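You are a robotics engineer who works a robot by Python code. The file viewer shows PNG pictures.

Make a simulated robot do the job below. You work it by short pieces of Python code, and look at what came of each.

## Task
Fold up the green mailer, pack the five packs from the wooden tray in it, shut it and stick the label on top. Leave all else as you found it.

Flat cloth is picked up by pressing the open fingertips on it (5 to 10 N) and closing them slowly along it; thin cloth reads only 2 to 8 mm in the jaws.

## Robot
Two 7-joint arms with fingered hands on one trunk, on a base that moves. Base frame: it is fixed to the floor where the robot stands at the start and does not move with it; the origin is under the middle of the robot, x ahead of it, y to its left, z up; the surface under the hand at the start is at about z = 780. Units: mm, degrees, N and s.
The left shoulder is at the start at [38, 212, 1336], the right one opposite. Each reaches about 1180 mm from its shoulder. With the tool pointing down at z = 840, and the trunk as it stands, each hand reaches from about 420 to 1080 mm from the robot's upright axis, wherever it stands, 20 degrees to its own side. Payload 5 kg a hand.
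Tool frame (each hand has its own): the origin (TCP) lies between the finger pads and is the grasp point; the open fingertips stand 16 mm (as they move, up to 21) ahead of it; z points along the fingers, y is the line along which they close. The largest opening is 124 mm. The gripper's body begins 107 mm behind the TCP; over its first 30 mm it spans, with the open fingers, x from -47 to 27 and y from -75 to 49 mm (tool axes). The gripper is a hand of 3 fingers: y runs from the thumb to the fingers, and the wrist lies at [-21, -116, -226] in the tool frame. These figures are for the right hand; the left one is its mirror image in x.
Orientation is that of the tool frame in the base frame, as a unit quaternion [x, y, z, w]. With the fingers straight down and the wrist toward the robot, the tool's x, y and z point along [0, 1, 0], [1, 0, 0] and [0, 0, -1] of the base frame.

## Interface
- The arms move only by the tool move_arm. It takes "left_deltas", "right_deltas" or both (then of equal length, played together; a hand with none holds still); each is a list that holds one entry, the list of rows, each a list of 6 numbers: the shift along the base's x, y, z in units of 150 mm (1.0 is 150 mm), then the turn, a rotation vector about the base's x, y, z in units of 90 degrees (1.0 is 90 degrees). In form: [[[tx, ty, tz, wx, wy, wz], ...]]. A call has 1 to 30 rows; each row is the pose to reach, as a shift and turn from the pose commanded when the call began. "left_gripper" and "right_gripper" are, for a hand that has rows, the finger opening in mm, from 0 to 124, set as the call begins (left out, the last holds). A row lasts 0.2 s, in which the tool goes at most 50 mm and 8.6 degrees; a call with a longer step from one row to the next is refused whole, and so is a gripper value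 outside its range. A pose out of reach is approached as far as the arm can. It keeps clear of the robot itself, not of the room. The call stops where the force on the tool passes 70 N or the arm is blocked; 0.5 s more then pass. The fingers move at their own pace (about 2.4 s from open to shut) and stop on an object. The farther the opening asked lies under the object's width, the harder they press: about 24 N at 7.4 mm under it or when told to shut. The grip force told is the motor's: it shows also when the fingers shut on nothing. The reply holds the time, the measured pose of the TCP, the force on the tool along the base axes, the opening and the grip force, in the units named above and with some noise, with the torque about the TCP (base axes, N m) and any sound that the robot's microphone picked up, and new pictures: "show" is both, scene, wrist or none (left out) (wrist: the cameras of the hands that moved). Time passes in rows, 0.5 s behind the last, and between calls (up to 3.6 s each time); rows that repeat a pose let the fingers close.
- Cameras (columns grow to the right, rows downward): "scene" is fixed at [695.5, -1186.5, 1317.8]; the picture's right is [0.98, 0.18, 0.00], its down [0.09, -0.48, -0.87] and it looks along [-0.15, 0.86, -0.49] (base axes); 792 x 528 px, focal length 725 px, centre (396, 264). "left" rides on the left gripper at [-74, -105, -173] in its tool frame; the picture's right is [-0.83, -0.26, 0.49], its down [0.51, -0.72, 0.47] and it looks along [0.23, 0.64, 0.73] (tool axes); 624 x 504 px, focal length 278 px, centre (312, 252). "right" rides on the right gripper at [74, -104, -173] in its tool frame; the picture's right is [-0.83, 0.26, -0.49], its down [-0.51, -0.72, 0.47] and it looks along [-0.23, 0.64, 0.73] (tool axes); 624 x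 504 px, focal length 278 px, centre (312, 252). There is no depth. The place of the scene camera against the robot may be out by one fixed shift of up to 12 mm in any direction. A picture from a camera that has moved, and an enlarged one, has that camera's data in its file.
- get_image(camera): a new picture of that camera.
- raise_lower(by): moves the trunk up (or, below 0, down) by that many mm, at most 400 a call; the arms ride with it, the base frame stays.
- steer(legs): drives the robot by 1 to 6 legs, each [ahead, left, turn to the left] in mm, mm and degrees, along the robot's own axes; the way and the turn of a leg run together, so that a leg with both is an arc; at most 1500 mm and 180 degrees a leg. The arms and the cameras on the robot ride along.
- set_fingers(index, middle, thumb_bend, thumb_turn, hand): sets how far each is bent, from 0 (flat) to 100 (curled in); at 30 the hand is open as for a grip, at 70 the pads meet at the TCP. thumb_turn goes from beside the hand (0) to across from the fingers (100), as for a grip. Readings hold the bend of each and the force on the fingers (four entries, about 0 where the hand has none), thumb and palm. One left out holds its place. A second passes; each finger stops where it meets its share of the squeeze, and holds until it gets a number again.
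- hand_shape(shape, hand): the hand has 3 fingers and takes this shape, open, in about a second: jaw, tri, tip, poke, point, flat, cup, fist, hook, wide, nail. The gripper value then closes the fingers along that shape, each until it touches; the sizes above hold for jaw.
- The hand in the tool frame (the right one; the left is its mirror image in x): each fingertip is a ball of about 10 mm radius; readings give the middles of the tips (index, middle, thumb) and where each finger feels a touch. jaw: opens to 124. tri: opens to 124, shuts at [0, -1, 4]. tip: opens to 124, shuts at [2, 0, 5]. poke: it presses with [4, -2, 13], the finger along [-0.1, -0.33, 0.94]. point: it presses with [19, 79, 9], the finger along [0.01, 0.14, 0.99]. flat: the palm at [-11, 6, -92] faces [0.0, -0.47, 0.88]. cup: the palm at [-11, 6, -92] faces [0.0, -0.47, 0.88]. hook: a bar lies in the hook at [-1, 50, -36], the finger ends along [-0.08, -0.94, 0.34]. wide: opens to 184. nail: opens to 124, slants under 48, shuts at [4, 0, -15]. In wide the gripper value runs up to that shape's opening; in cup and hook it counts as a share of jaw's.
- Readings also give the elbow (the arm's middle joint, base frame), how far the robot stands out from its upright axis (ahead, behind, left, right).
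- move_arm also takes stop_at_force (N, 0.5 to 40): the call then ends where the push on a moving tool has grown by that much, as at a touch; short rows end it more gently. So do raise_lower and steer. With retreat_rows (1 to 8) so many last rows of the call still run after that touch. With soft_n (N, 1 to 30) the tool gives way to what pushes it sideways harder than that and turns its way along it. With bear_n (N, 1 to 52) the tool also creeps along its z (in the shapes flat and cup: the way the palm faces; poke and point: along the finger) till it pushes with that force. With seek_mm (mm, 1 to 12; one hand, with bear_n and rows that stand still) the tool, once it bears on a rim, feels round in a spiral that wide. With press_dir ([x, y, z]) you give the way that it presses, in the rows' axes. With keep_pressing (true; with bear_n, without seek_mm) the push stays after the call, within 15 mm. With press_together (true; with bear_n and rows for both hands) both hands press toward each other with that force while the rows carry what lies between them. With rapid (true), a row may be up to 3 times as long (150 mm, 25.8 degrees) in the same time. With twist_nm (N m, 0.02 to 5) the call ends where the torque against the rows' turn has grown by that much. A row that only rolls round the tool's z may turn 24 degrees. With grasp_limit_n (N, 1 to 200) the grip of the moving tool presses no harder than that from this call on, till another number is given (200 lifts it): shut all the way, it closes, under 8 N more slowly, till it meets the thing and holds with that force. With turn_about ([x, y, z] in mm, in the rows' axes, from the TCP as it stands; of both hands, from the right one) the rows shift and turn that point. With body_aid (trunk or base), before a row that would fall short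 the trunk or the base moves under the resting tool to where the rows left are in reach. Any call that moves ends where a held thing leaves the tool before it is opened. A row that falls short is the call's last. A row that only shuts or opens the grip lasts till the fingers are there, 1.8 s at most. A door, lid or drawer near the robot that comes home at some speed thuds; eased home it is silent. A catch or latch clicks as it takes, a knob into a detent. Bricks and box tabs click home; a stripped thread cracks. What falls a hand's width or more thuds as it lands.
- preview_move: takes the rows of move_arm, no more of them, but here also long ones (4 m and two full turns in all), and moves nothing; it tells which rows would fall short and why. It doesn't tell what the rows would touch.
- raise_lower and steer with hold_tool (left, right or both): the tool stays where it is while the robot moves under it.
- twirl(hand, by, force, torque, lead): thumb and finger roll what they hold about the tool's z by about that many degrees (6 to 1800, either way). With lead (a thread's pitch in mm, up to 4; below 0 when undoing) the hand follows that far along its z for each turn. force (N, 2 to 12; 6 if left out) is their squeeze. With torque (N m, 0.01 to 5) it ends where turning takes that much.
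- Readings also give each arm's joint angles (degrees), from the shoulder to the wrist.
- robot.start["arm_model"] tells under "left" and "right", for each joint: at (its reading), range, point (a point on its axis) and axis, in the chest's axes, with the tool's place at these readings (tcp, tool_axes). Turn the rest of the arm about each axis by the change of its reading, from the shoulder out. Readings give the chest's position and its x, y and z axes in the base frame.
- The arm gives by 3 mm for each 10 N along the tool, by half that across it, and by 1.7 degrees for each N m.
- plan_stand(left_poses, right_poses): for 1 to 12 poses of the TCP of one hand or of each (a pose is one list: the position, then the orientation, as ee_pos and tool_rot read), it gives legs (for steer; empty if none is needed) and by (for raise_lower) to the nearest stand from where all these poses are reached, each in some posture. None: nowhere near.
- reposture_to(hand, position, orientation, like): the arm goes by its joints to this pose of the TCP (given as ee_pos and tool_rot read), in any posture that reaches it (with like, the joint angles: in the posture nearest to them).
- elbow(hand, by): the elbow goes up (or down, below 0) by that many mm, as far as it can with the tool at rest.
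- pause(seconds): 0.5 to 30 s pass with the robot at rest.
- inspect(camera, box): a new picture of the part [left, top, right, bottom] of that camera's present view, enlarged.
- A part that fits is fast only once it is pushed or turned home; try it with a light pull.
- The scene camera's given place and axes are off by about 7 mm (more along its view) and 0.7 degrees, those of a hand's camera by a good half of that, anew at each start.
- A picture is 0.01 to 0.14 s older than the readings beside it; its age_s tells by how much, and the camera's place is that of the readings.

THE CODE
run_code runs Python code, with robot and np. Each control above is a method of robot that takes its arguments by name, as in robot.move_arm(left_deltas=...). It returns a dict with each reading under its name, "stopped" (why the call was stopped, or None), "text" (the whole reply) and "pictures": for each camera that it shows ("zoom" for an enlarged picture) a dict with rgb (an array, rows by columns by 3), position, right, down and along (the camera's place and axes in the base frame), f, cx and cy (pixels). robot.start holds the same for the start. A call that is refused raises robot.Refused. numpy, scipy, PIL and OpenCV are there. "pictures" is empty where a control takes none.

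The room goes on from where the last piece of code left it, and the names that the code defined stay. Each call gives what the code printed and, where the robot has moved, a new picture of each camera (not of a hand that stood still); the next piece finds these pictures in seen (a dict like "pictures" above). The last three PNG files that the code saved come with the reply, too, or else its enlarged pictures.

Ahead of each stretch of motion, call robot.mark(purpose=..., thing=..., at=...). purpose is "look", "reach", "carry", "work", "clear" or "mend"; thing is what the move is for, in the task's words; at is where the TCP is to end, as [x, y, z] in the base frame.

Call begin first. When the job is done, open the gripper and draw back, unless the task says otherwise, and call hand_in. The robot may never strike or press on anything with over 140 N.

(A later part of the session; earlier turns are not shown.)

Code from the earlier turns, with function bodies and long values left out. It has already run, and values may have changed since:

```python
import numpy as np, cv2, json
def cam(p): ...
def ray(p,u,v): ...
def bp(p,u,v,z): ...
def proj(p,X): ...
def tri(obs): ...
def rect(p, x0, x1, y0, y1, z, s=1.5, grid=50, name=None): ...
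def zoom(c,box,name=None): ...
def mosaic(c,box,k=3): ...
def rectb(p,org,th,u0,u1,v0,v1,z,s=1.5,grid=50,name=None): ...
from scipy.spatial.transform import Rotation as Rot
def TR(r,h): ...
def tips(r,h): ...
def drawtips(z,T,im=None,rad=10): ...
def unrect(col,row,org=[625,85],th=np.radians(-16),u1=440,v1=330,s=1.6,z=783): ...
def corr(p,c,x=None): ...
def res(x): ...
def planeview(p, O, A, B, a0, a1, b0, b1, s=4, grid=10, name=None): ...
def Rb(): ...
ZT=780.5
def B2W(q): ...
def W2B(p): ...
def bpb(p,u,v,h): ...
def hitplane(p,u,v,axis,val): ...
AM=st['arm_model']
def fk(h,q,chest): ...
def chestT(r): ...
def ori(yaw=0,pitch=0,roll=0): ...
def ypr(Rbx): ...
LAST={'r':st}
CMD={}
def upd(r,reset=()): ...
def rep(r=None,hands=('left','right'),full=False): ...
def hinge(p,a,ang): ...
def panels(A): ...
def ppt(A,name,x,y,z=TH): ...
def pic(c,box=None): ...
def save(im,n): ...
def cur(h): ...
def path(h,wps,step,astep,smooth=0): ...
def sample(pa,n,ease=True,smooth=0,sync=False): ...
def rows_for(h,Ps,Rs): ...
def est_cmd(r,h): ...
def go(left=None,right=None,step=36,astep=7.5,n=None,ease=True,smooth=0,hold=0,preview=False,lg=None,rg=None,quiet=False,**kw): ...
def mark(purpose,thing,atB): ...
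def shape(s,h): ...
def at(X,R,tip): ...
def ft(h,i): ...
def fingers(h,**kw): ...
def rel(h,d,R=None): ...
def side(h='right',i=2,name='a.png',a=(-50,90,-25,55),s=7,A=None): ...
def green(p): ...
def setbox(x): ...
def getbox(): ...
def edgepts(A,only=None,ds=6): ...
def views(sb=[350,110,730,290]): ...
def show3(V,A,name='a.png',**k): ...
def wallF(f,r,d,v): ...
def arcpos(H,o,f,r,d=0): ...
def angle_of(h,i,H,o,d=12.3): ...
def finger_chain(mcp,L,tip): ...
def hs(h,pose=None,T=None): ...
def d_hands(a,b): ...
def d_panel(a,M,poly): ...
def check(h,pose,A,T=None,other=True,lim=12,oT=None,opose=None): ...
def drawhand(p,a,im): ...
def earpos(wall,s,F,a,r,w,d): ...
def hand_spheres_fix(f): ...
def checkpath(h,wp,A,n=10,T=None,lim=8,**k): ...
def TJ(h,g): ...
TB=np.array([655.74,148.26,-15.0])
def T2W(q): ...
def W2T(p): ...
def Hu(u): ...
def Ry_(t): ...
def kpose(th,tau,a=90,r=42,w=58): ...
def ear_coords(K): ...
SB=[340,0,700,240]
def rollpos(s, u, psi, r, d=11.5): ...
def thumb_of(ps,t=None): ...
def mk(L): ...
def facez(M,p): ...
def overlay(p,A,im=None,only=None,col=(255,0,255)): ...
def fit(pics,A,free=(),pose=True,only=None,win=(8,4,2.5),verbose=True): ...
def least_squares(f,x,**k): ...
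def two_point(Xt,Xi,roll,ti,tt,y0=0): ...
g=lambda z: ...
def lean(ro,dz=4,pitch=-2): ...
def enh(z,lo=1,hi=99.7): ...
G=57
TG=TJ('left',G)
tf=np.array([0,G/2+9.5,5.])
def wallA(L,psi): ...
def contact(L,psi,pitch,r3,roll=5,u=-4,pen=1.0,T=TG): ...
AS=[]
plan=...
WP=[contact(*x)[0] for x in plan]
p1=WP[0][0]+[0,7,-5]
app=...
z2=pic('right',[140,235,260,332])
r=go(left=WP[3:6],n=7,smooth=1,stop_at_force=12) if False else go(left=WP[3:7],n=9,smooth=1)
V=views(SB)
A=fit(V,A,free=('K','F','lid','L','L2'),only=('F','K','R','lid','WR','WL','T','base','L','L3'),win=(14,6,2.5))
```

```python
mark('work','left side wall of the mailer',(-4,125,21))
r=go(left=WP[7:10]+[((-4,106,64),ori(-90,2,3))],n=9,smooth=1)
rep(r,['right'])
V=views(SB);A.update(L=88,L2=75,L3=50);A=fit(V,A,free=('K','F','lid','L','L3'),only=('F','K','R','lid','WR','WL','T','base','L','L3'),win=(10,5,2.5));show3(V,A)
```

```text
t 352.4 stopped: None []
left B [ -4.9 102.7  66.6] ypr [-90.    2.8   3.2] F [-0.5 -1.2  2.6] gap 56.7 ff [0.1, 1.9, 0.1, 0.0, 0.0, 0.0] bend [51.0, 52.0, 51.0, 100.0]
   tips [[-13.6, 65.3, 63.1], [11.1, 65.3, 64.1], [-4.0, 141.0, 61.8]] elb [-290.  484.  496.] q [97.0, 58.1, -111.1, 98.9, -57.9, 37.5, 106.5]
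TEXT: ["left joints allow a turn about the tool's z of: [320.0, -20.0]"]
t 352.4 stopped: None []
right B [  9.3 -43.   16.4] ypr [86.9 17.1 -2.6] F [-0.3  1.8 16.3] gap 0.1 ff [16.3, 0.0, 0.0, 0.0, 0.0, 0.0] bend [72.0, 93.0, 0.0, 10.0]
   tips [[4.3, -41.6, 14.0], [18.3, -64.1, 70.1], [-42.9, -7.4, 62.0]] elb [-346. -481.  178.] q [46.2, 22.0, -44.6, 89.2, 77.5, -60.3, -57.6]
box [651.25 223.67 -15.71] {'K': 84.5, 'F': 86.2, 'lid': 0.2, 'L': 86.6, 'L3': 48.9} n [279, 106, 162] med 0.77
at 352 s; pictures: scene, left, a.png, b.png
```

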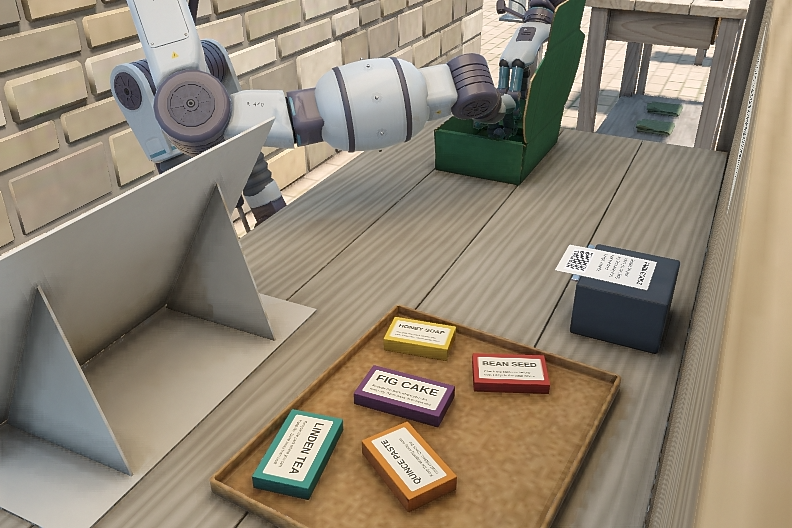

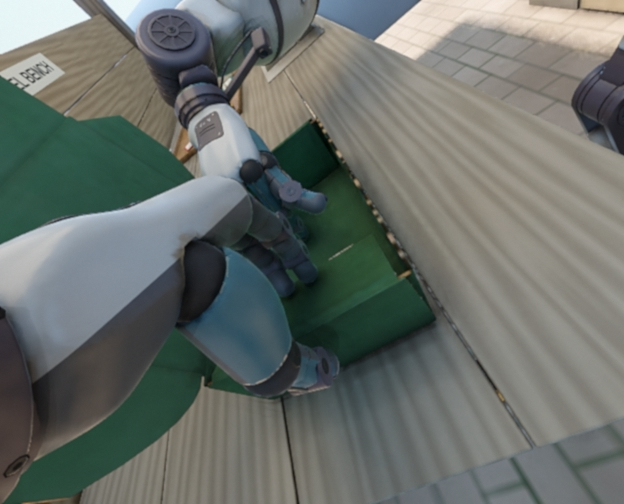

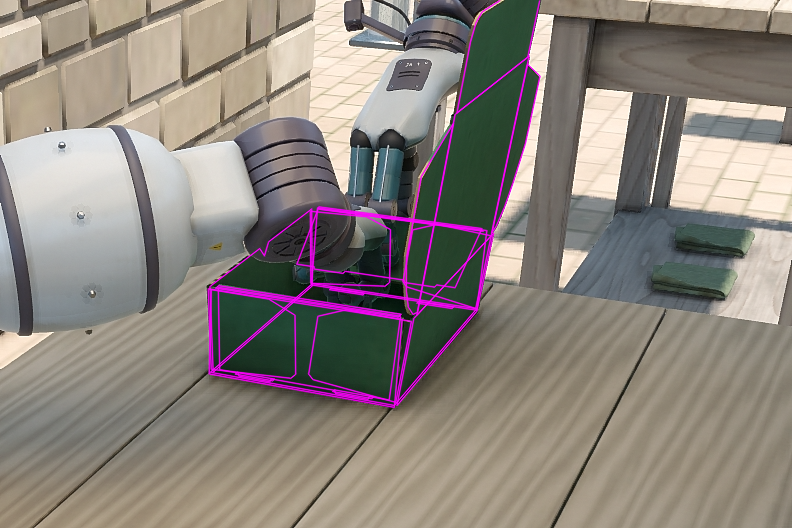

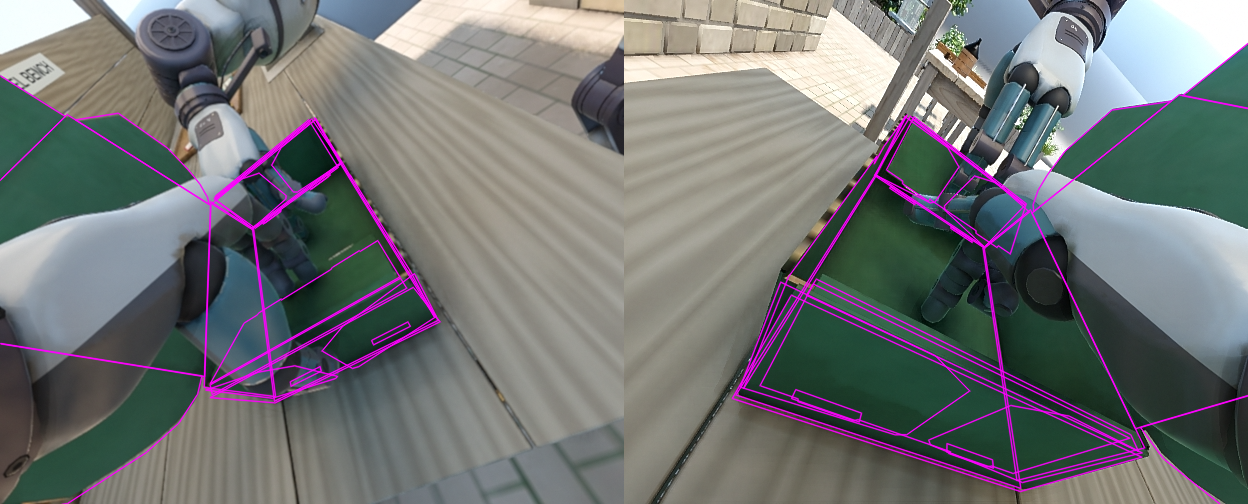

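```python
r=go(left=[((-4,115,45),ori(-90,0,0))],n=4,lg=33,grasp_limit_n=30)
r=go(left=[((-4,124.5,23),ori(-90,0,0))],n=5,hold=4,lg=0,grasp_limit_n=30)
print([l for l in r['text'].split('\n') if ('touch' in l or 'heard' in l)])
V=views(SB)
c=proj(V[2],B2W(np.array([[-45,121,2.]])))[0];print(c)
z2=pic('right',[int(c[0]-30),int(c[1]-24),int(c[0]+30),int(c[1]+24)]);save(enh(z2),'a.png')
z3=pic('left',[280,250,480,411]);save(g(z3),'b.png')
```

```text
t 353.7 stopped: None []
left B [ -2.7 113.8  47.9] ypr [-90.3   0.7   0.2] F [-1.2 -2.2  1.4] gap 45.1 ff [2.6, 0.2, 0.1, 0.1, 0.0, 0.0] bend [56.0, 55.0, 57.0, 100.0]
   tips [[-10.4, 82.3, 43.3], [12.7, 81.0, 44.7], [-2.5, 142.6, 45.3]] elb [-281.  476.  491.] q [96.4, 56.0, -111.8, 95.5, -57.5, 40.5, 106.7]
TEXT: ["left joints allow a turn about the tool's z of: [310.0, -20.0]"]
t 355.2 stopped: stopped in row 3 (left hand): the held thing left the tool; the commanded pose is now the measured one []
left B [ -3.4 116.3  43.5] ypr [-90.2   0.5   0.3] F [-0.3 -1.2 -0.1] gap 31.1 ff [2.5, 0.1, 0.0, 0.0, 2.0, 0.0] bend [61.0, 60.0, 60.0, 100.0]
   tips [[-12.7, 92.1, 39.6], [11.9, 90.1, 40.3], [-4.0, 139.5, 40.7]] elb [-278.  476.  490.] q [95.9, 56.0, -111.7, 95.2, -57.5, 40.4, 106.3]
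TEXT: ["left joints allow a turn about the tool's z of: [310.0, -20.0]", 'stopped in row 3 (left hand): the held thing left the tool; the commanded pose is now the measured one']
['left_touch: [[-8.9, 17.1, 7.7], -, [-0.3, -14.1, 2.6]]', 'right_touch: [[8.8, -1.7, 12.7], -, -]']
[278.98620189 196.60393315]
at 356 s; pictures: scene, left, a.png, b.png
```

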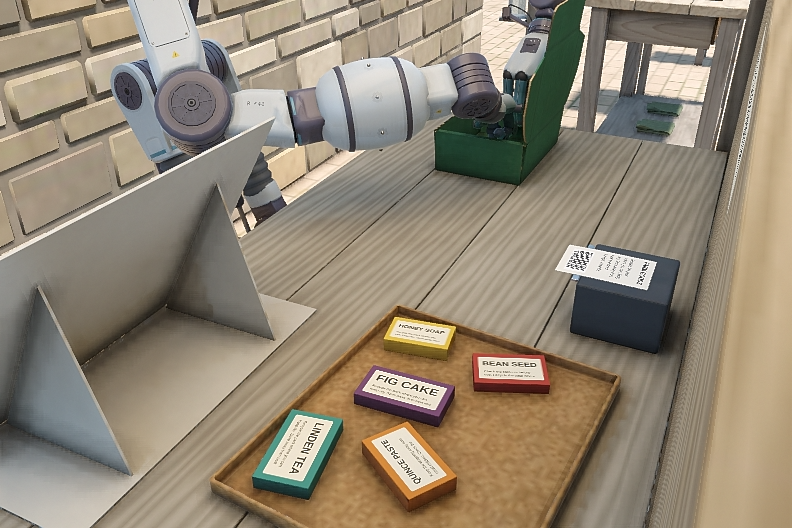

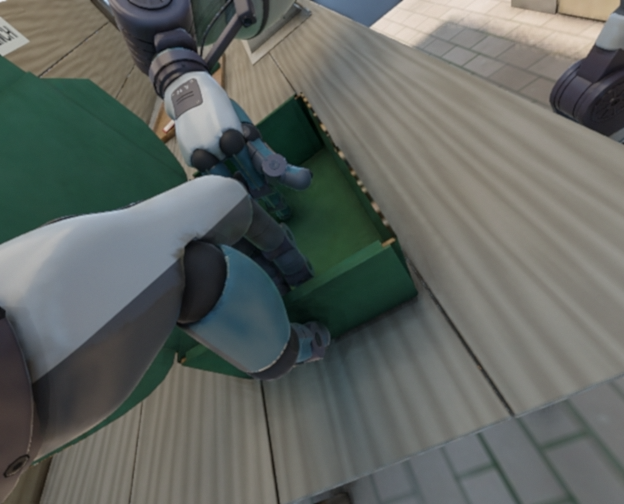

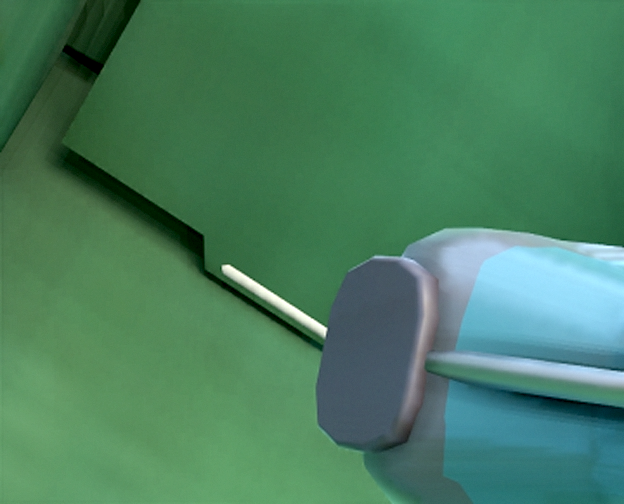

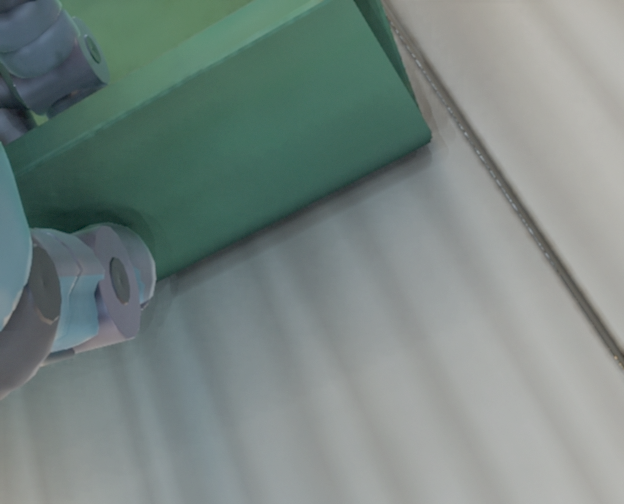

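```python
for k in range(3):
    r=go(left=[((-4,124.5,23),ori(-90,0,0))],n=4,hold=3,lg=0,grasp_limit_n=30)
    if not r['stopped']: break
print([l for l in r['text'].split('\n') if ('touch' in l or 'heard' in l)])
V=views(SB)
c=proj(V[2],B2W(np.array([[-45,121,2.]])))[0];print(c)
z2=pic('right',[int(c[0]-30),int(c[1]-24),int(c[0]+30),int(c[1]+24)]);save(enh(z2),'a.png')
```

```text
!! off target left [ 1.2 -4.9  5.2]
t 358.0 stopped: None []
left B [ -3.1 118.9  38.4] ypr [-89.9   0.6   0.3] F [-1.3 -4.9 34.1] gap 22.2 ff [23.9, 9.5, 0.1, 0.0, 22.6, 0.0] bend [65.0, 65.0, 64.0, 100.0]
   tips [[-11.6, 101.0, 35.1], [12.6, 99.7, 34.9], [-3.3, 135.3, 35.9]] elb [-279.  475.  482.] q [94.9, 56.0, -111.1, 94.2, -56.9, 40.3, 105.2]
TEXT: ["left joints allow a turn about the tool's z of: [310.0, -20.0]"]
['left_touch: [[-7.2, 12.2, 5.5], [15.4, 11.7, 4.6], [0.6, -9.0, 2.2]]', 'right_touch: [[11.6, -1.2, 13.4], -, -]']
[280.20194708 195.26482368]
at 358 s; pictures: scene, left, a.png
```

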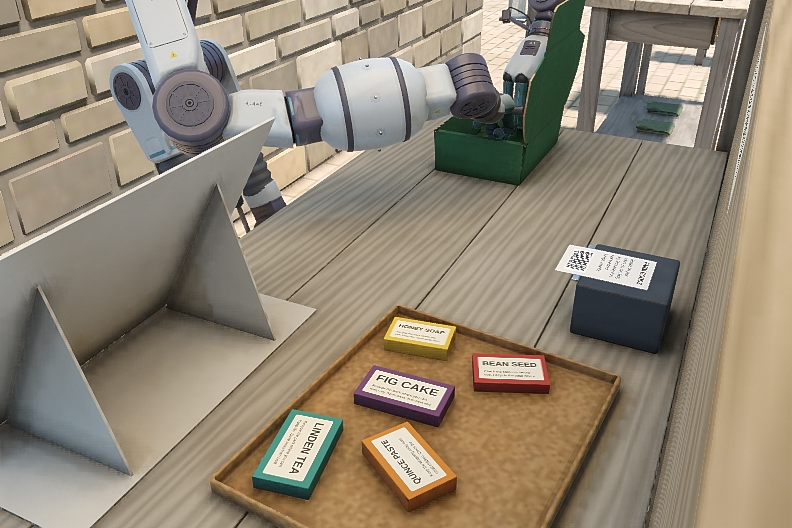

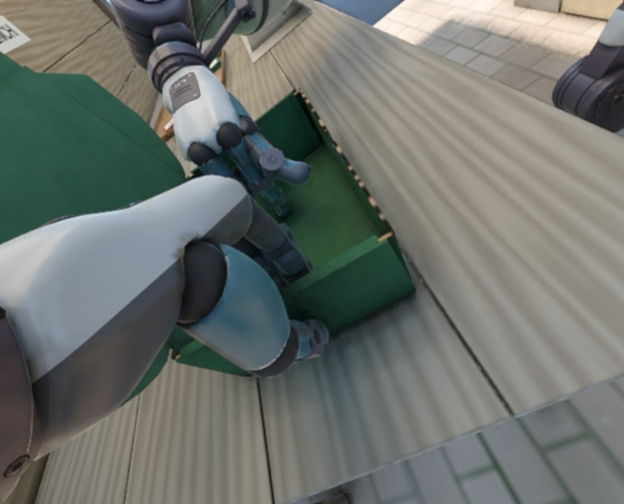

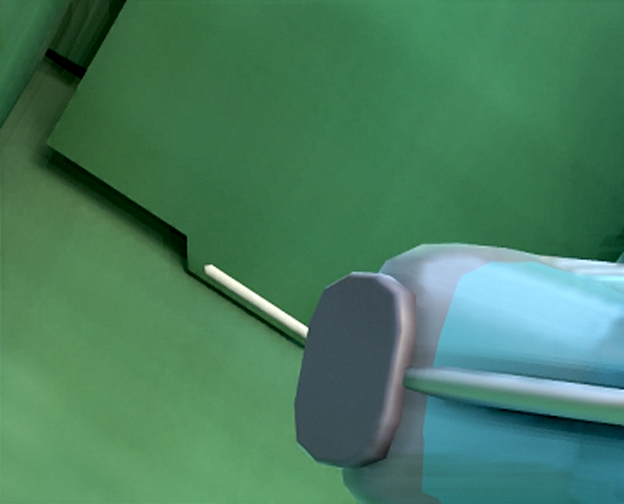

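```python
r=go(left=[((-4,118.5,38),ori(-90,0,0))],n=2,hold=2,lg=31,quiet=True)
r=go(left=[((-4,117.5,22),ori(-90,0,0))],n=4,stop_at_force=10)
V=views(SB);A.update(L=89,L2=85,L3=82);A=fit(V,A,free=('K','F','L'),only=('F','K','R','lid','WR','WL','T','base','L'),win=(8,4,2.5))
rep(hands=['left'])
```

```text
TEXT: ["left joints allow a turn about the tool's z of: [310.0, -20.0]"]
t 360.6 stopped: None []
left B [ -3.  117.4  21.1] ypr [-90.   -0.3  -0. ] F [-0.5 -7.3  7. ] gap 31.4 ff [5.6, 3.3, 0.0, 0.0, 0.2, 0.0] bend [62.0, 63.0, 60.0, 100.0]
   tips [[-10.7, 94.2, 17.2], [12.6, 94.3, 17.3], [-3.1, 138.5, 19.8]] elb [-273.  472.  483.] q [94.1, 54.9, -111.8, 93.4, -58.0, 39.7, 105.8]
TEXT: ["left joints allow a turn about the tool's z of: [310.0, -20.0]"]
box [651.4  221.97 -15.75] {'K': 84.7, 'F': 86.1, 'L': 90.0} n [290, 58, 131] med 0.75
t 360.6 stopped: None []
left B [ -3.6 119.   21.1] ypr [-90.   -0.3  -0. ] F [-0.5 -7.3  7. ] gap 31.4 ff [5.6, 3.3, 0.0, 0.0, 0.2, 0.0] bend [62.0, 63.0, 60.0, 100.0]
   tips [[-11.3, 95.8, 17.2], [12.0, 95.9, 17.3], [-3.9, 140.1, 19.8]] elb [-274.  473.  483.] q [94.1, 54.9, -111.8, 93.4, -58.0, 39.7, 105.8]
at 361 s; pictures: scene, left, 584_zoom.png
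```

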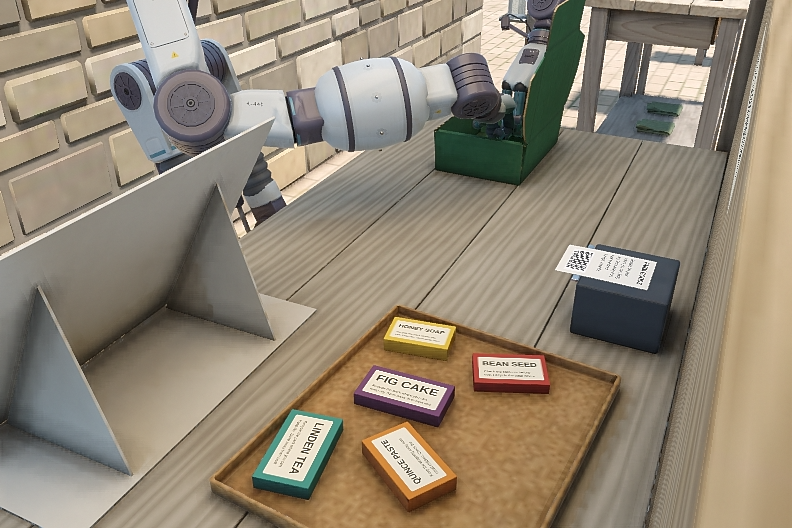

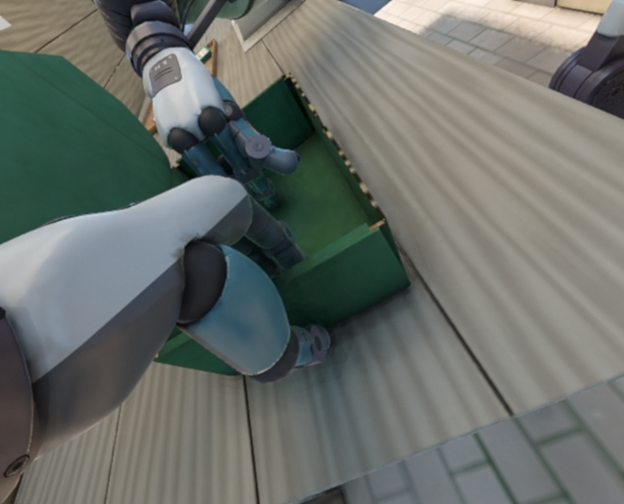

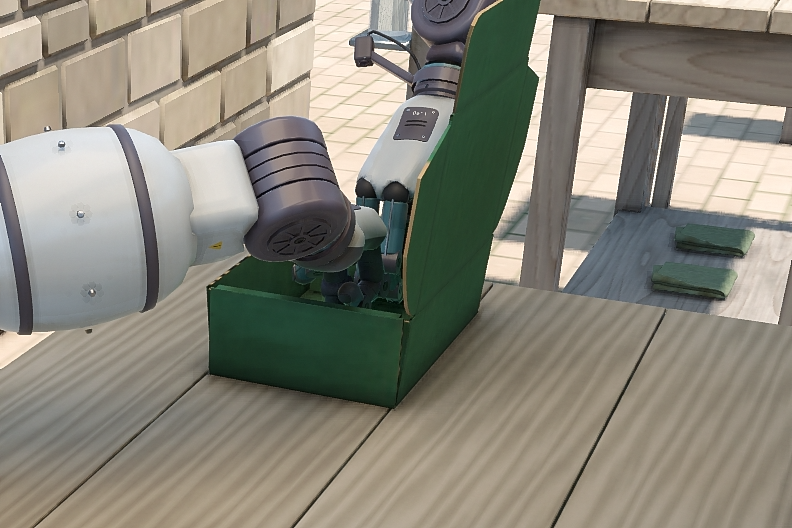

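```python
for k in range(3):
    r=go(left=[((-4,125,22.5),ori(-90,0,0))],n=4,hold=4,lg=0,grasp_limit_n=30)
    if not r['stopped']: break
print([l for l in r['text'].split('\n') if ('touch' in l or 'heard' in l)])
V=views(SB)
c=proj(V[2],B2W(np.array([[-45,121,2.]])))[0];print(c)
z2=pic('right',[int(c[0]-30),int(c[1]-24),int(c[0]+30),int(c[1]+24)]);save(enh(z2),'a.png')
```

```text
!! off target left [-0.9  6.  -5.9]
t 362.9 stopped: None []
left B [ -4.6 131.4  16.8] ypr [-90.   -0.5  -0.1] F [1.8 2.5 0.7] gap 19.0 ff [12.8, 1.8, 0.0, 0.0, 14.2, 0.1] bend [65.0, 64.0, 74.0, 100.0]
   tips [[-13.1, 112.4, 13.5], [10.5, 110.4, 13.6], [-4.3, 136.0, 16.1]] elb [-278.  473.  478.] q [93.6, 55.5, -111.5, 92.7, -57.6, 40.4, 104.5]
TEXT: ["left joints allow a turn about the tool's z of: [310.0, -20.0]"]
['left_touch: [[-9.4, 14.8, 6.1], [14.4, 13.0, 3.4], [-0.3, 3.8, 1.0]]', 'right_touch: [[10.2, -3.6, 12.4], -, -]']
[279.51519251 197.19556158]
at 363 s; pictures: scene, left, a.png
```

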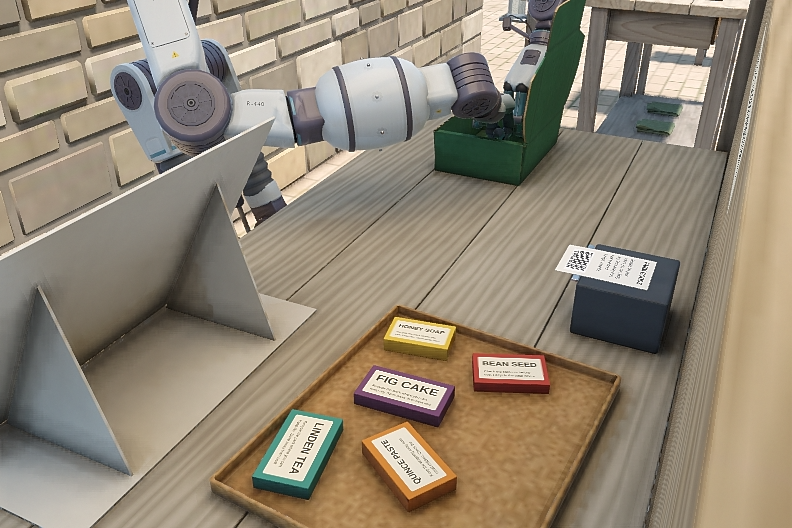

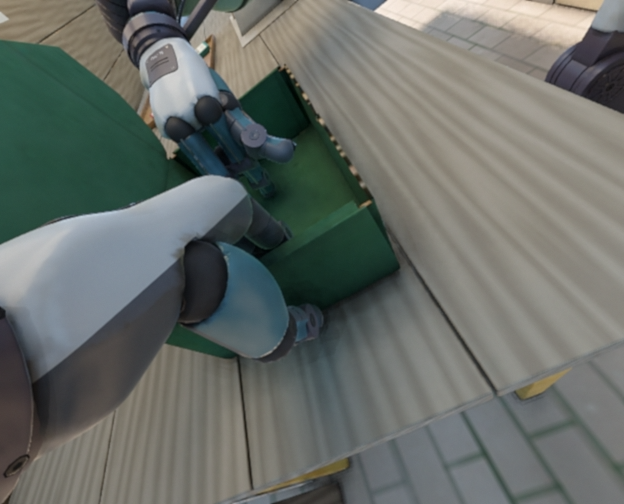

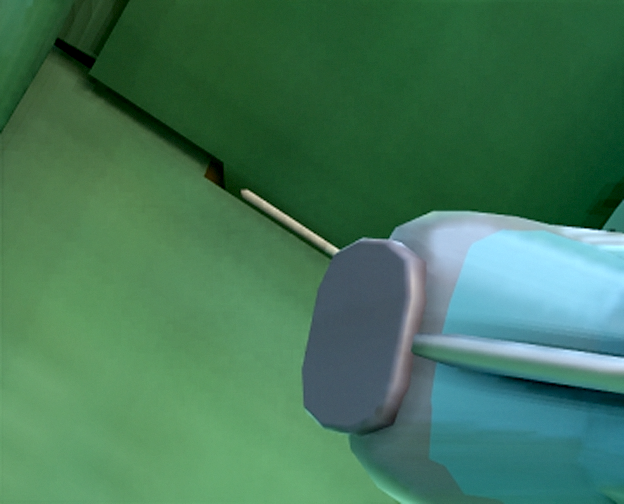

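```python
CMD['left']=est_cmd(LAST['r'],'left')
mark('reach','top of the left side wall',(-4,133,100))
r=go(left=[((-4,127,19),ori(-90,0,0))],n=2,hold=2,lg=28)
z2=pic('right',[int(c[0]-30),int(c[1]-24),int(c[0]+30),int(c[1]+24)]);save(enh(z2),'a.png')
```

```text
t 364.2 stopped: None []
left B [ -3.7 126.7  21.6] ypr [-90.1  -0.2   0.1] F [-0.5  1.6 -1.2] gap 25.5 ff [0.0, 0.1, 0.0, 0.0, 1.9, 0.0] bend [64.0, 63.0, 65.0, 100.0]
   tips [[-11.7, 105.0, 18.4], [10.5, 103.9, 18.5], [-3.4, 136.2, 20.6]] elb [-281.  473.  477.] q [93.7, 55.4, -111.2, 93.0, -57.5, 40.3, 104.5]
TEXT: ["left joints allow a turn about the tool's z of: [310.0, -20.0]"]
at 364 s; pictures: scene, left, a.png
```

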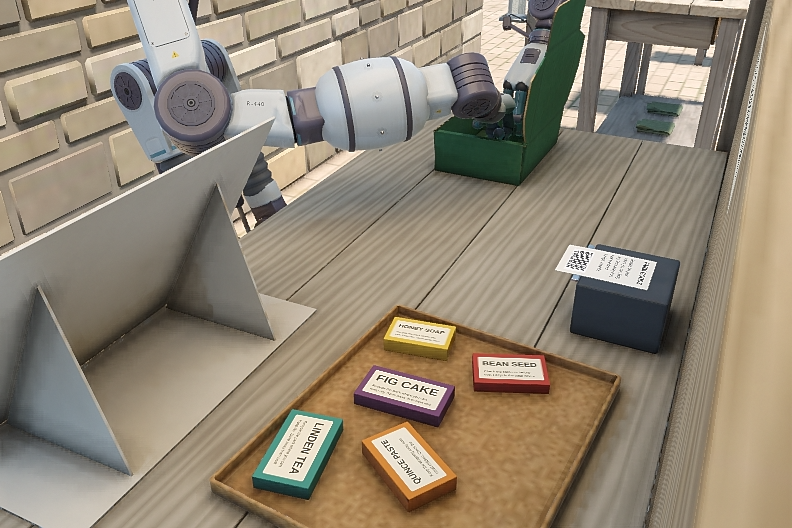

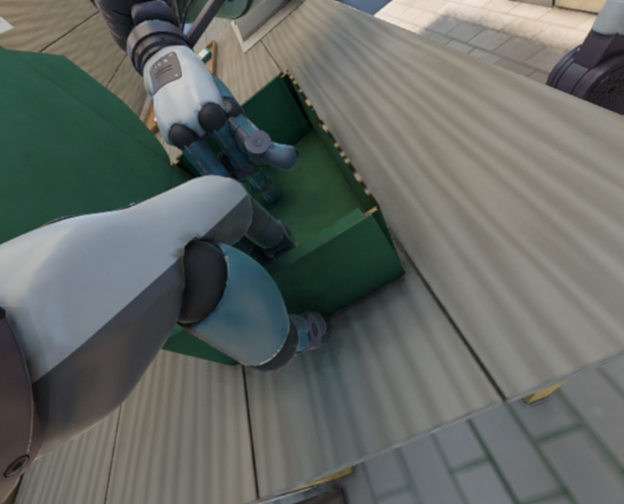

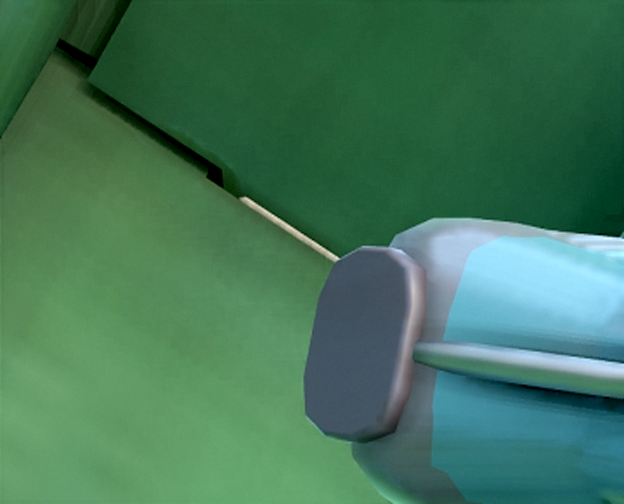

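```python
r=go(left=[((-4,129,30),ori(-90,0,0)),((-4,128,85),ori(-90,-2,0)),((-4,131,106),ori(-90,-10,0))],lg=34,smooth=1,n=6)
r=go(left=[((-4,133,104),ori(-90,-16,0))],n=2,hold=2,lg=0,grasp_limit_n=30)
print(r['left_fingertips'])
V=views(SB);A.update(L=89.5,L2=80,L3=100);A=fit(V,A,free=('K','F','L'),only=('F','K','R','lid','WR','WL','T','base','L'),win=(6,4,2.5))
rep(hands=['left'])
z3=pic('left',[280,230,440,360]);save(overlay(z3,A,im=enh(z3),only=('L2',)),'a.png')
```

```text
t 365.9 stopped: None []
left B [ -5.3 130.6 107.3] ypr [-89.9 -10.2  -0.1] F [ 0.2 -0.3  0.2] gap 34.8 ff [0.0, 0.0, 0.1, 0.0, 0.0, 0.1] bend [59.0, 59.0, 59.0, 100.0]
   tips [[-13.3, 105.0, 98.1], [10.8, 105.6, 98.1], [-5.3, 157.8, 109.7]] elb [-269.  476.  546.] q [107.9, 55.6, -118.1, 101.5, -69.8, 45.8, 123.7]
TEXT: ["left joints allow a turn about the tool's z of: [310.0, -30.0]"]
t 367.2 stopped: None []
left B [ -4.6 132.6 104.5] ypr [-90.  -16.3  -0.3] F [-0.2  0.1  0. ] gap 8.4 ff [0.1, 0.0, 0.0, 0.1, 0.1, 0.0] bend [67.0, 70.0, 66.0, 100.0]
   tips [[-11.9, 121.0, 95.8], [12.4, 124.0, 96.0], [-5.0, 148.4, 105.7]] elb [-255.  461.  560.] q [110.3, 52.8, -120.9, 102.0, -75.8, 47.6, 130.8]
TEXT: ["left joints allow a turn about the tool's z of: [320.0, -20.0]"]
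[[-7.3, 13.5, 5.1], [17.0, 10.6, 5.7], [-0.4, -15.5, 3.3]]
box [651.2  219.24 -15.63] {'K': 84.4, 'F': 85.8, 'L': 74.2} n [300, 77, 150] med 0.77
t 367.2 stopped: None []
left B [ -4.8 135.3 104.5] ypr [-90.1 -16.3  -0.3] F [-0.2  0.1  0. ] gap 8.4 ff [0.1, 0.0, 0.0, 0.1, 0.1, 0.0] bend [67.0, 70.0, 66.0, 100.0]
   tips [[-12.2, 123.7, 95.8], [12.1, 126.7, 96.0], [-5.2, 151.1, 105.7]] elb [-255.  465.  560.] q [110.3, 52.8, -120.9, 102.0, -75.8, 47.6, 130.8]
at 367 s; pictures: scene, left, a.png
```

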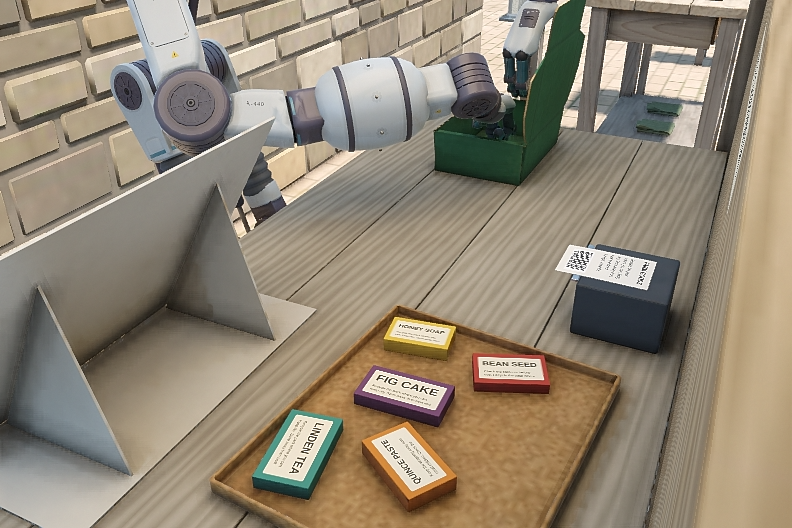

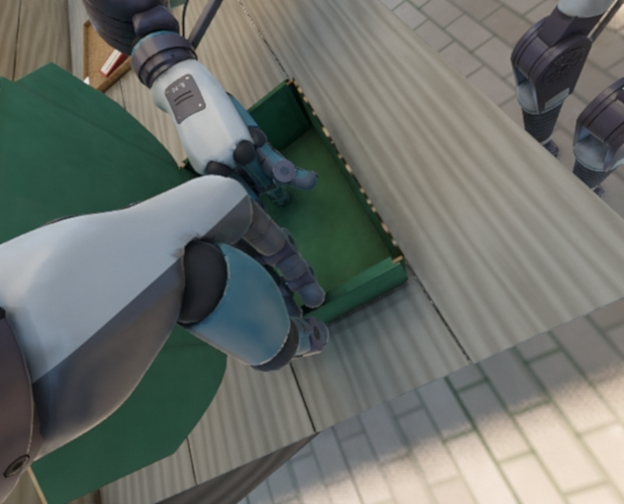

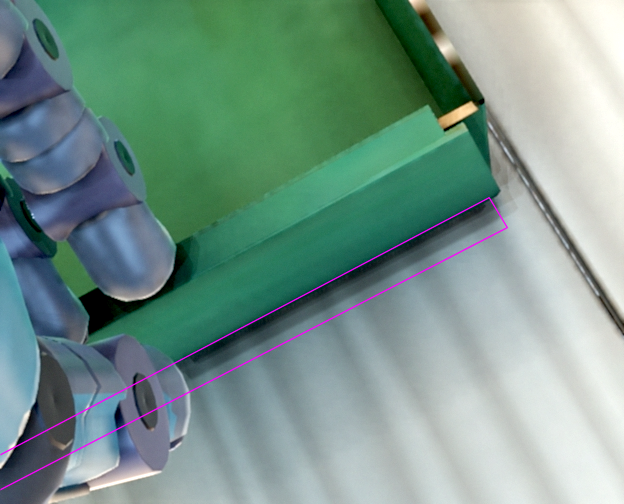

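```python
A['L']=89.5
e=[bpb(z3,178,243,81.3),bpb(z3,428,106,81.3),bpb(z3,441,133,80),bpb(z3,200,262,80)];print(np.round(e,1))
vin=e[0][1];vt=vin+2.6
mark('work','top of the left side wall',(-4,vt+7.3,96))
Rp=ori(-90,-16,0);tfc=np.array([4,9.,5])
r=go(left=[at((0,vt,94),Rp,tfc)],n=2,hold=1)
tv=W2B(tips(r,'left'))[:2,1].mean();print(tv,vt)
r=go(left=[rel('left',(0,(vt-tv)*0.7,-3)),rel('left',(0,(vt-tv)*0.7,-19))],n=8,ease=False,stop_at_force=32)
print([l for l in r['text'].split('\n') if ('touch' in l or 'heard' in l)])
z2=pic('right',[int(c[0]-30),int(c[1]-24),int(c[0]+30),int(c[1]+24)]);save(enh(z2),'a.png')
```

```text
[[-19.  122.2  81.3]
 [-80.  122.5  81.3]
 [-79.4 128.5  80. ]
 [-21.4 127.9  80. ]]
t 368.4 stopped: None []
left B [ -4.  130.8 102.8] ypr [-90.1 -16.3  -0.3] F [-0.2 -0.7 -0.1] gap 0.1 ff [0.0, 0.0, 0.0, 0.0, 0.1, 0.1] bend [71.0, 72.0, 72.0, 100.0]
   tips [[-12.1, 126.3, 96.6], [10.9, 129.6, 98.9], [-4.7, 136.3, 102.9]] elb [-251.  459.  556.] q [110.0, 52.3, -120.9, 101.9, -76.0, 47.3, 131.3]
TEXT: ["left joints allow a turn about the tool's z of: [320.0, -20.0]"]
127.96319013770807 124.80233771752057
!! off target left [ 1.5 -4.5  4.3]
t 370.5 stopped: None [('heard', 'click, click')]
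left B [ -2.6 124.   94.9] ypr [-90.1 -16.2  -0.1] F [-0.8 -1.2 28.7] gap 0.1 ff [50.2, 0.0, 0.0, 0.1, 0.0, 0.0] bend [72.0, 72.0, 72.0, 100.0]
   tips [[-11.9, 123.2, 91.4], [13.9, 124.3, 91.3], [-0.4, 131.2, 95.0]] elb [-244.  457.  553.] q [108.9, 51.6, -120.5, 101.1, -76.1, 46.6, 131.2]
TEXT: ["left joints allow a turn about the tool's z of: [320.0, -20.0]", 'heard: click, click']
['left_touch: [[-3.5, 0.9, 9.3], -, -]', 'right_touch: [[9.3, -2.9, 12.7], -, -]', 'heard: click, click']
at 371 s; pictures: scene, left, a.png
```

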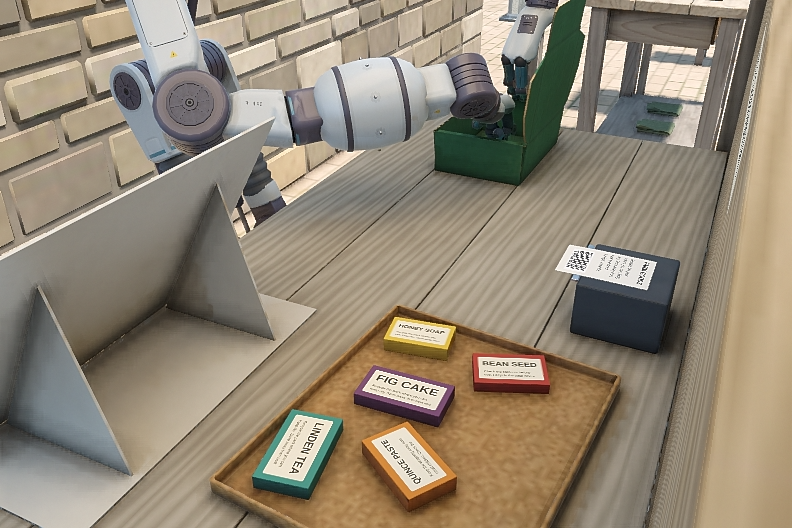

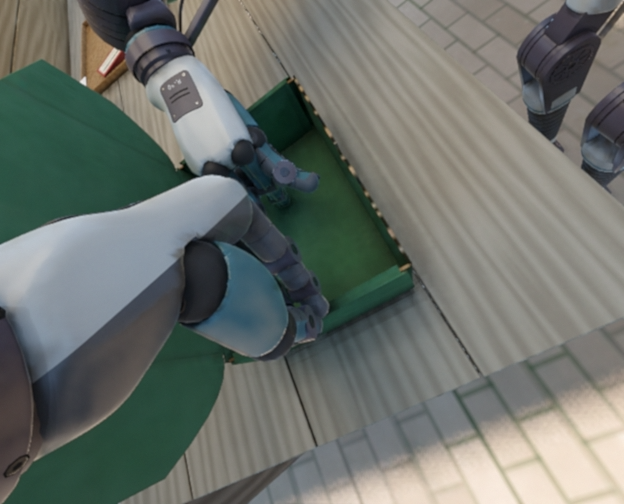

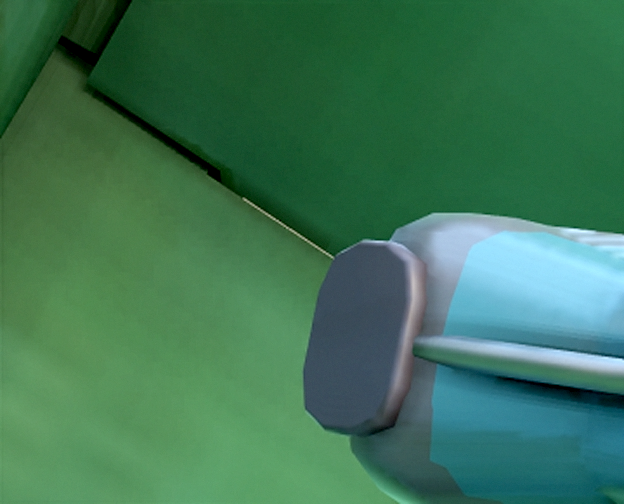

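```python
V=views(SB);c1=proj(V[1],B2W(np.array([[-45,-121,2.]])))[0]
z3=pic('left',[int(c1[0]-20),int(c1[1]-16),int(c1[0]+20),int(c1[1]+16)]);save(enh(z3),'a.png')
S1=pic('scene',[340,300,570,440]);S2=pic('scene',[235,385,475,528])
save(S1['rgb'],'b.png');save(S2['rgb'],'c.png')
print(S1['rgb'].shape,S2['rgb'].shape,np.round(W2T(S1['position'])))
```

```text
(528, 792, 3) (528, 792, 3) [  384. -1271.   539.]
at 371 s; pictures: a.png, b.png, c.png
```

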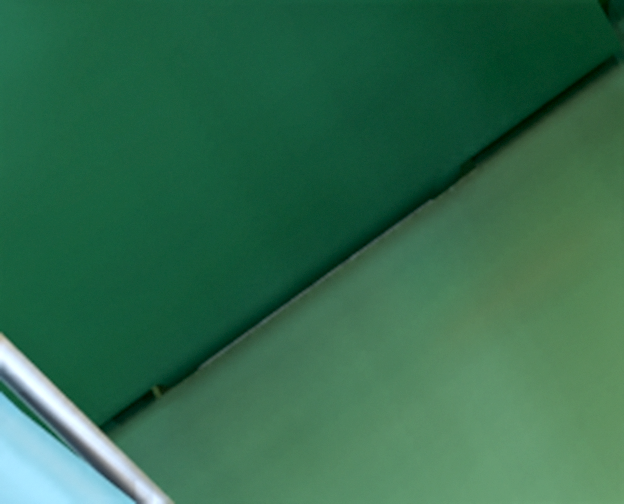

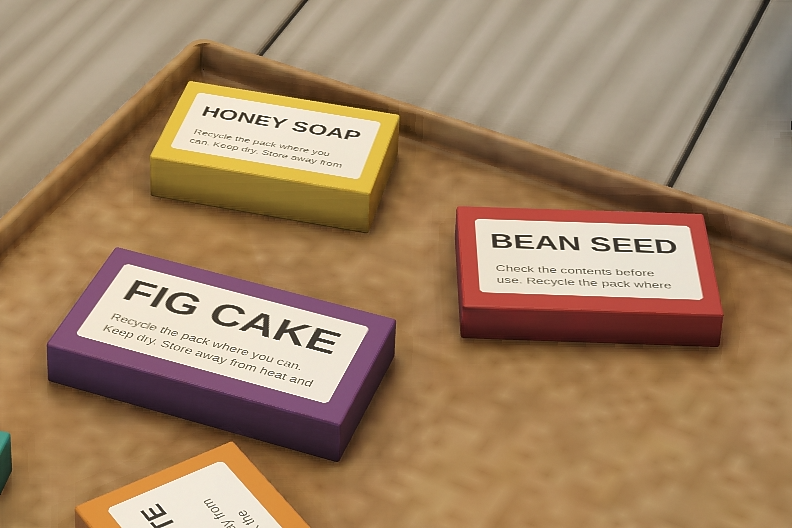

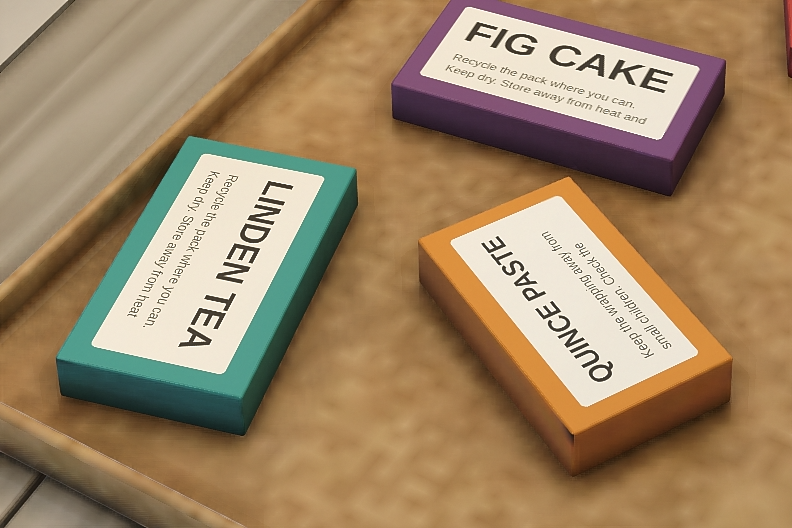

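```python
OBS={'yellow':(S1,[(190,81),(399,115),(370,195),(151,156)],{3:(152,194),2:(367,232)}),
'red':(S1,[(456,207),(704,213),(722,316),(461,307)],{3:(461,338),2:(719,347)}),
'purple':(S1,[(116,247),(395,320),(341,425),(47,345)],{3:(48,381),2:(338,462),1:(394,354)}),
'teal':(S2,[(357,169),(243,399),(56,358),(190,136)],{2:(61,395),1:(245,436),0:(357,203)}),
'orange':(S2,[(569,177),(732,358),(573,434),(418,241)],{2:(574,474),1:(730,400),3:(419,278)})}
ZF=4.0
def corners(x,z):
    cu,cv,a,L,W=x[:5];c,s=np.cos(np.radians(a)),np.sin(np.radians(a))
    return np.array([[cu+c*i*L/2-s*j*W/2,cv+s*i*L/2+c*j*W/2,z] for i,j in[(-1,1),(1,1),(1,-1),(-1,-1)]])
def bpT(p,u,v,z):
    o,d=ray(p,u,v);X=o+d*(ZT+z-o[2])/d[2];return W2T(X)
PK={}
for n,(S,top,bot) in OBS.items():
    P=np.array([bpT(S,*q,20) for q in top]);d=P[1]-P[0]
    x0=[*P.mean(0)[:2],np.degrees(np.arctan2(d[1],d[0])),np.linalg.norm(d),np.linalg.norm(P[2]-P[1]),16]
    def res(x):
        a=proj(S,T2W(corners(x,ZF+x[5])))-np.array(top);b=proj(S,T2W(corners(x,ZF)))
        return np.r_[a.ravel(),np.concatenate([b[k]-v for k,v in bot.items()])]
    so=least_squares(res,x0);PK[n]=so.x;print(n,np.round(so.x,1),np.round(np.abs(so.fun).max(),1))
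S0=pic('scene')
print('tray',[np.round(bpT(S0,*q,18)) for q in[(398,305),(621,377),(211,480),(547,527)]])
print('box T',np.round(W2T(B2W(np.zeros(3)))),getbox(),'robot',np.round(W2T(np.array([25.6,289.4,ZT]))))
print('shoulders etc', LAST['r']['chest position'])
```

```text
yellow [  94.  -593.4    9.    79.2   49.7   16.4] 1.2
red [ 215.  -610.7   22.1   84.8   54.9   13. ] 1.1
purple [ 121.3 -699.     3.    99.3   54.6   14.8] 1.3
teal [  62.8 -823.7  -80.1   99.6   57.5   14.8] 1.6
orange [ 168.4 -793.3  -33.5   89.6   54.1   16.1] 1.5
tray [array([  40., -545.,   18.]), array([ 334., -573.,   18.]), array([  10., -897.,   18.]), array([ 314., -815.,   18.])]
box T [-23.  67.   0.] [651.1955337  219.24063263 -15.63391967] robot [-645.  -27.    0.]
shoulders etc [37.4, 285.2, 1342.0]
at 371 s; pictures: none, as the robot has not moved
```

```python
print(AM['left']['range'],AM['left']['at']);print(np.round(AM['left']['point']));print(np.round(AM['left']['axis'],2));print(AM['left']['tcp'])
RT=Rot.from_euler('z',TB[2],degrees=True).as_matrix()
def poseT(u,v,z,yaw,pitch=0,roll=0):
    return (T2W(np.array([u,v,z],float)),RT@ori(yaw,pitch,roll))
def asl(p): return [float(x) for x in p[0]]+[float(x) for x in Rot.from_matrix(p[1]).as_quat()]
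GR={'orange':poseT(168,-793,19,-123.5),'purple':poseT(121,-699,19,-87),'red':poseT(215,-611,19,-68),'yellow':poseT(94,-593,19,-81),'teal':poseT(63,-824,19,-80)}
PL=[poseT(-23,67+52,20,0),poseT(-23,67-52,20,0),poseT(-23,67,50,-90),poseT(-23,67,130,0)]
r=robot.plan_stand(left_poses=[asl(p) for p in list(GR.values())+PL]);print(r['text'])
r=robot.plan_stand(left_poses=[asl(p) for p in list(GR.values())]);print(r['text'])
print(robot.start['text'][:1500])
```

```text
[[-66.0, 170.0], [-23.0, 147.0], [-147.0, 147.0], [2.0, 144.0], [-164.0, 164.0], [-115.0, 115.0], [-172.0, 172.0]] [36.95, 23.06, 1.97, 102.03, 22.75, -85.63, 2.92]
[[  20.  128.    0.]
 [  20.  212.    0.]
 [  99.  268. -106.]
 [ 313.  400. -330.]
 [ 431.  407. -245.]
 [ 629.  392.  -19.]
 [ 673.  392.  -52.]]
[[ 0.   -1.    0.  ]
 [ 0.8   0.    0.6 ]
 [-0.55 -0.39  0.74]
 [ 0.26 -0.92 -0.29]
 [-0.66  0.05 -0.75]
 [-0.03 -1.   -0.04]
 [-0.8   0.    0.6 ]]
[802.9, 370.4, -203.7]
legs: [[225.0, -450.0, 0.0]]
by: -200.0
legs: [[300.0, -375.0, 0.0]]
by: -200.0
time_s: 0.0
left_ee_pos: [733.1, 369.3, 922.2]
left_tool_rot: [0.707, 0.707, 0.0, 0.0]
left_force: [0.2, 0.3, 0.1]
left_wrist_torque: [0.0, -0.01, 0.04]
left_finger_gap: 123.6
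left_finger_force: 0.0
left_shape: jaw
left_bend: [30.0, 30.0, 30.0, 97.0]
left_finger forces: [0.1, 0.0, 0.1, 0.0, 0.0, 0.1]
left_fingertips: [[-8.8, 70.8, 4.5], [15.7, 70.4, 5.5], [0.0, -71.6, 1.4]]
left_joint angles: [36.9, 23.1, 2.0, 102.0, 22.7, -85.6, 2.9]
left_elbow: [230.8, 398.9, 938.8]
right_ee_pos: [699.2, -130.1, 905.7]
right_tool_rot: [0.707, 0.707, 0.0, -0.001]
right_force: [-0.1, -0.6, 0.3]
right_wrist_torque: [0.02, -0.03, -0.01]
right_finger_gap: 123.5
right_finger_force: 0.0
right_shape: jaw
right_bend: [30.0, 30.0, 30.0, 97.0]
right_finger forces: [0.2, 0.0, 0.0, 0.0, 0.0, 0.0]
right_fingertips: [[8.4, 71.0, 4.2], [-16.4, 71.7, 4.7], [-0.6, -72.4, 2.2]]
right_joint angles: [36.7, 13.4, -18.5, 110.3, 6.9, -90.3, 21.7]
right_elbow: [234.5, -313.1, 909.7]
trunk travel left (down, up): [-520.0, 43.0]
robot x, y, heading: [-1.4, -1.3, 0.2]
stands out: [829.0, 260.0, 477.0, 389.0]
chest position: [18.7, 1.0, 1340.8]
chest axes: [[0.9604, 0.0, -0.2786], [0.0, 1.0, 0.0], [0.2786, 0.0, 0.9604]]
at 371 s; pictures: scene
```

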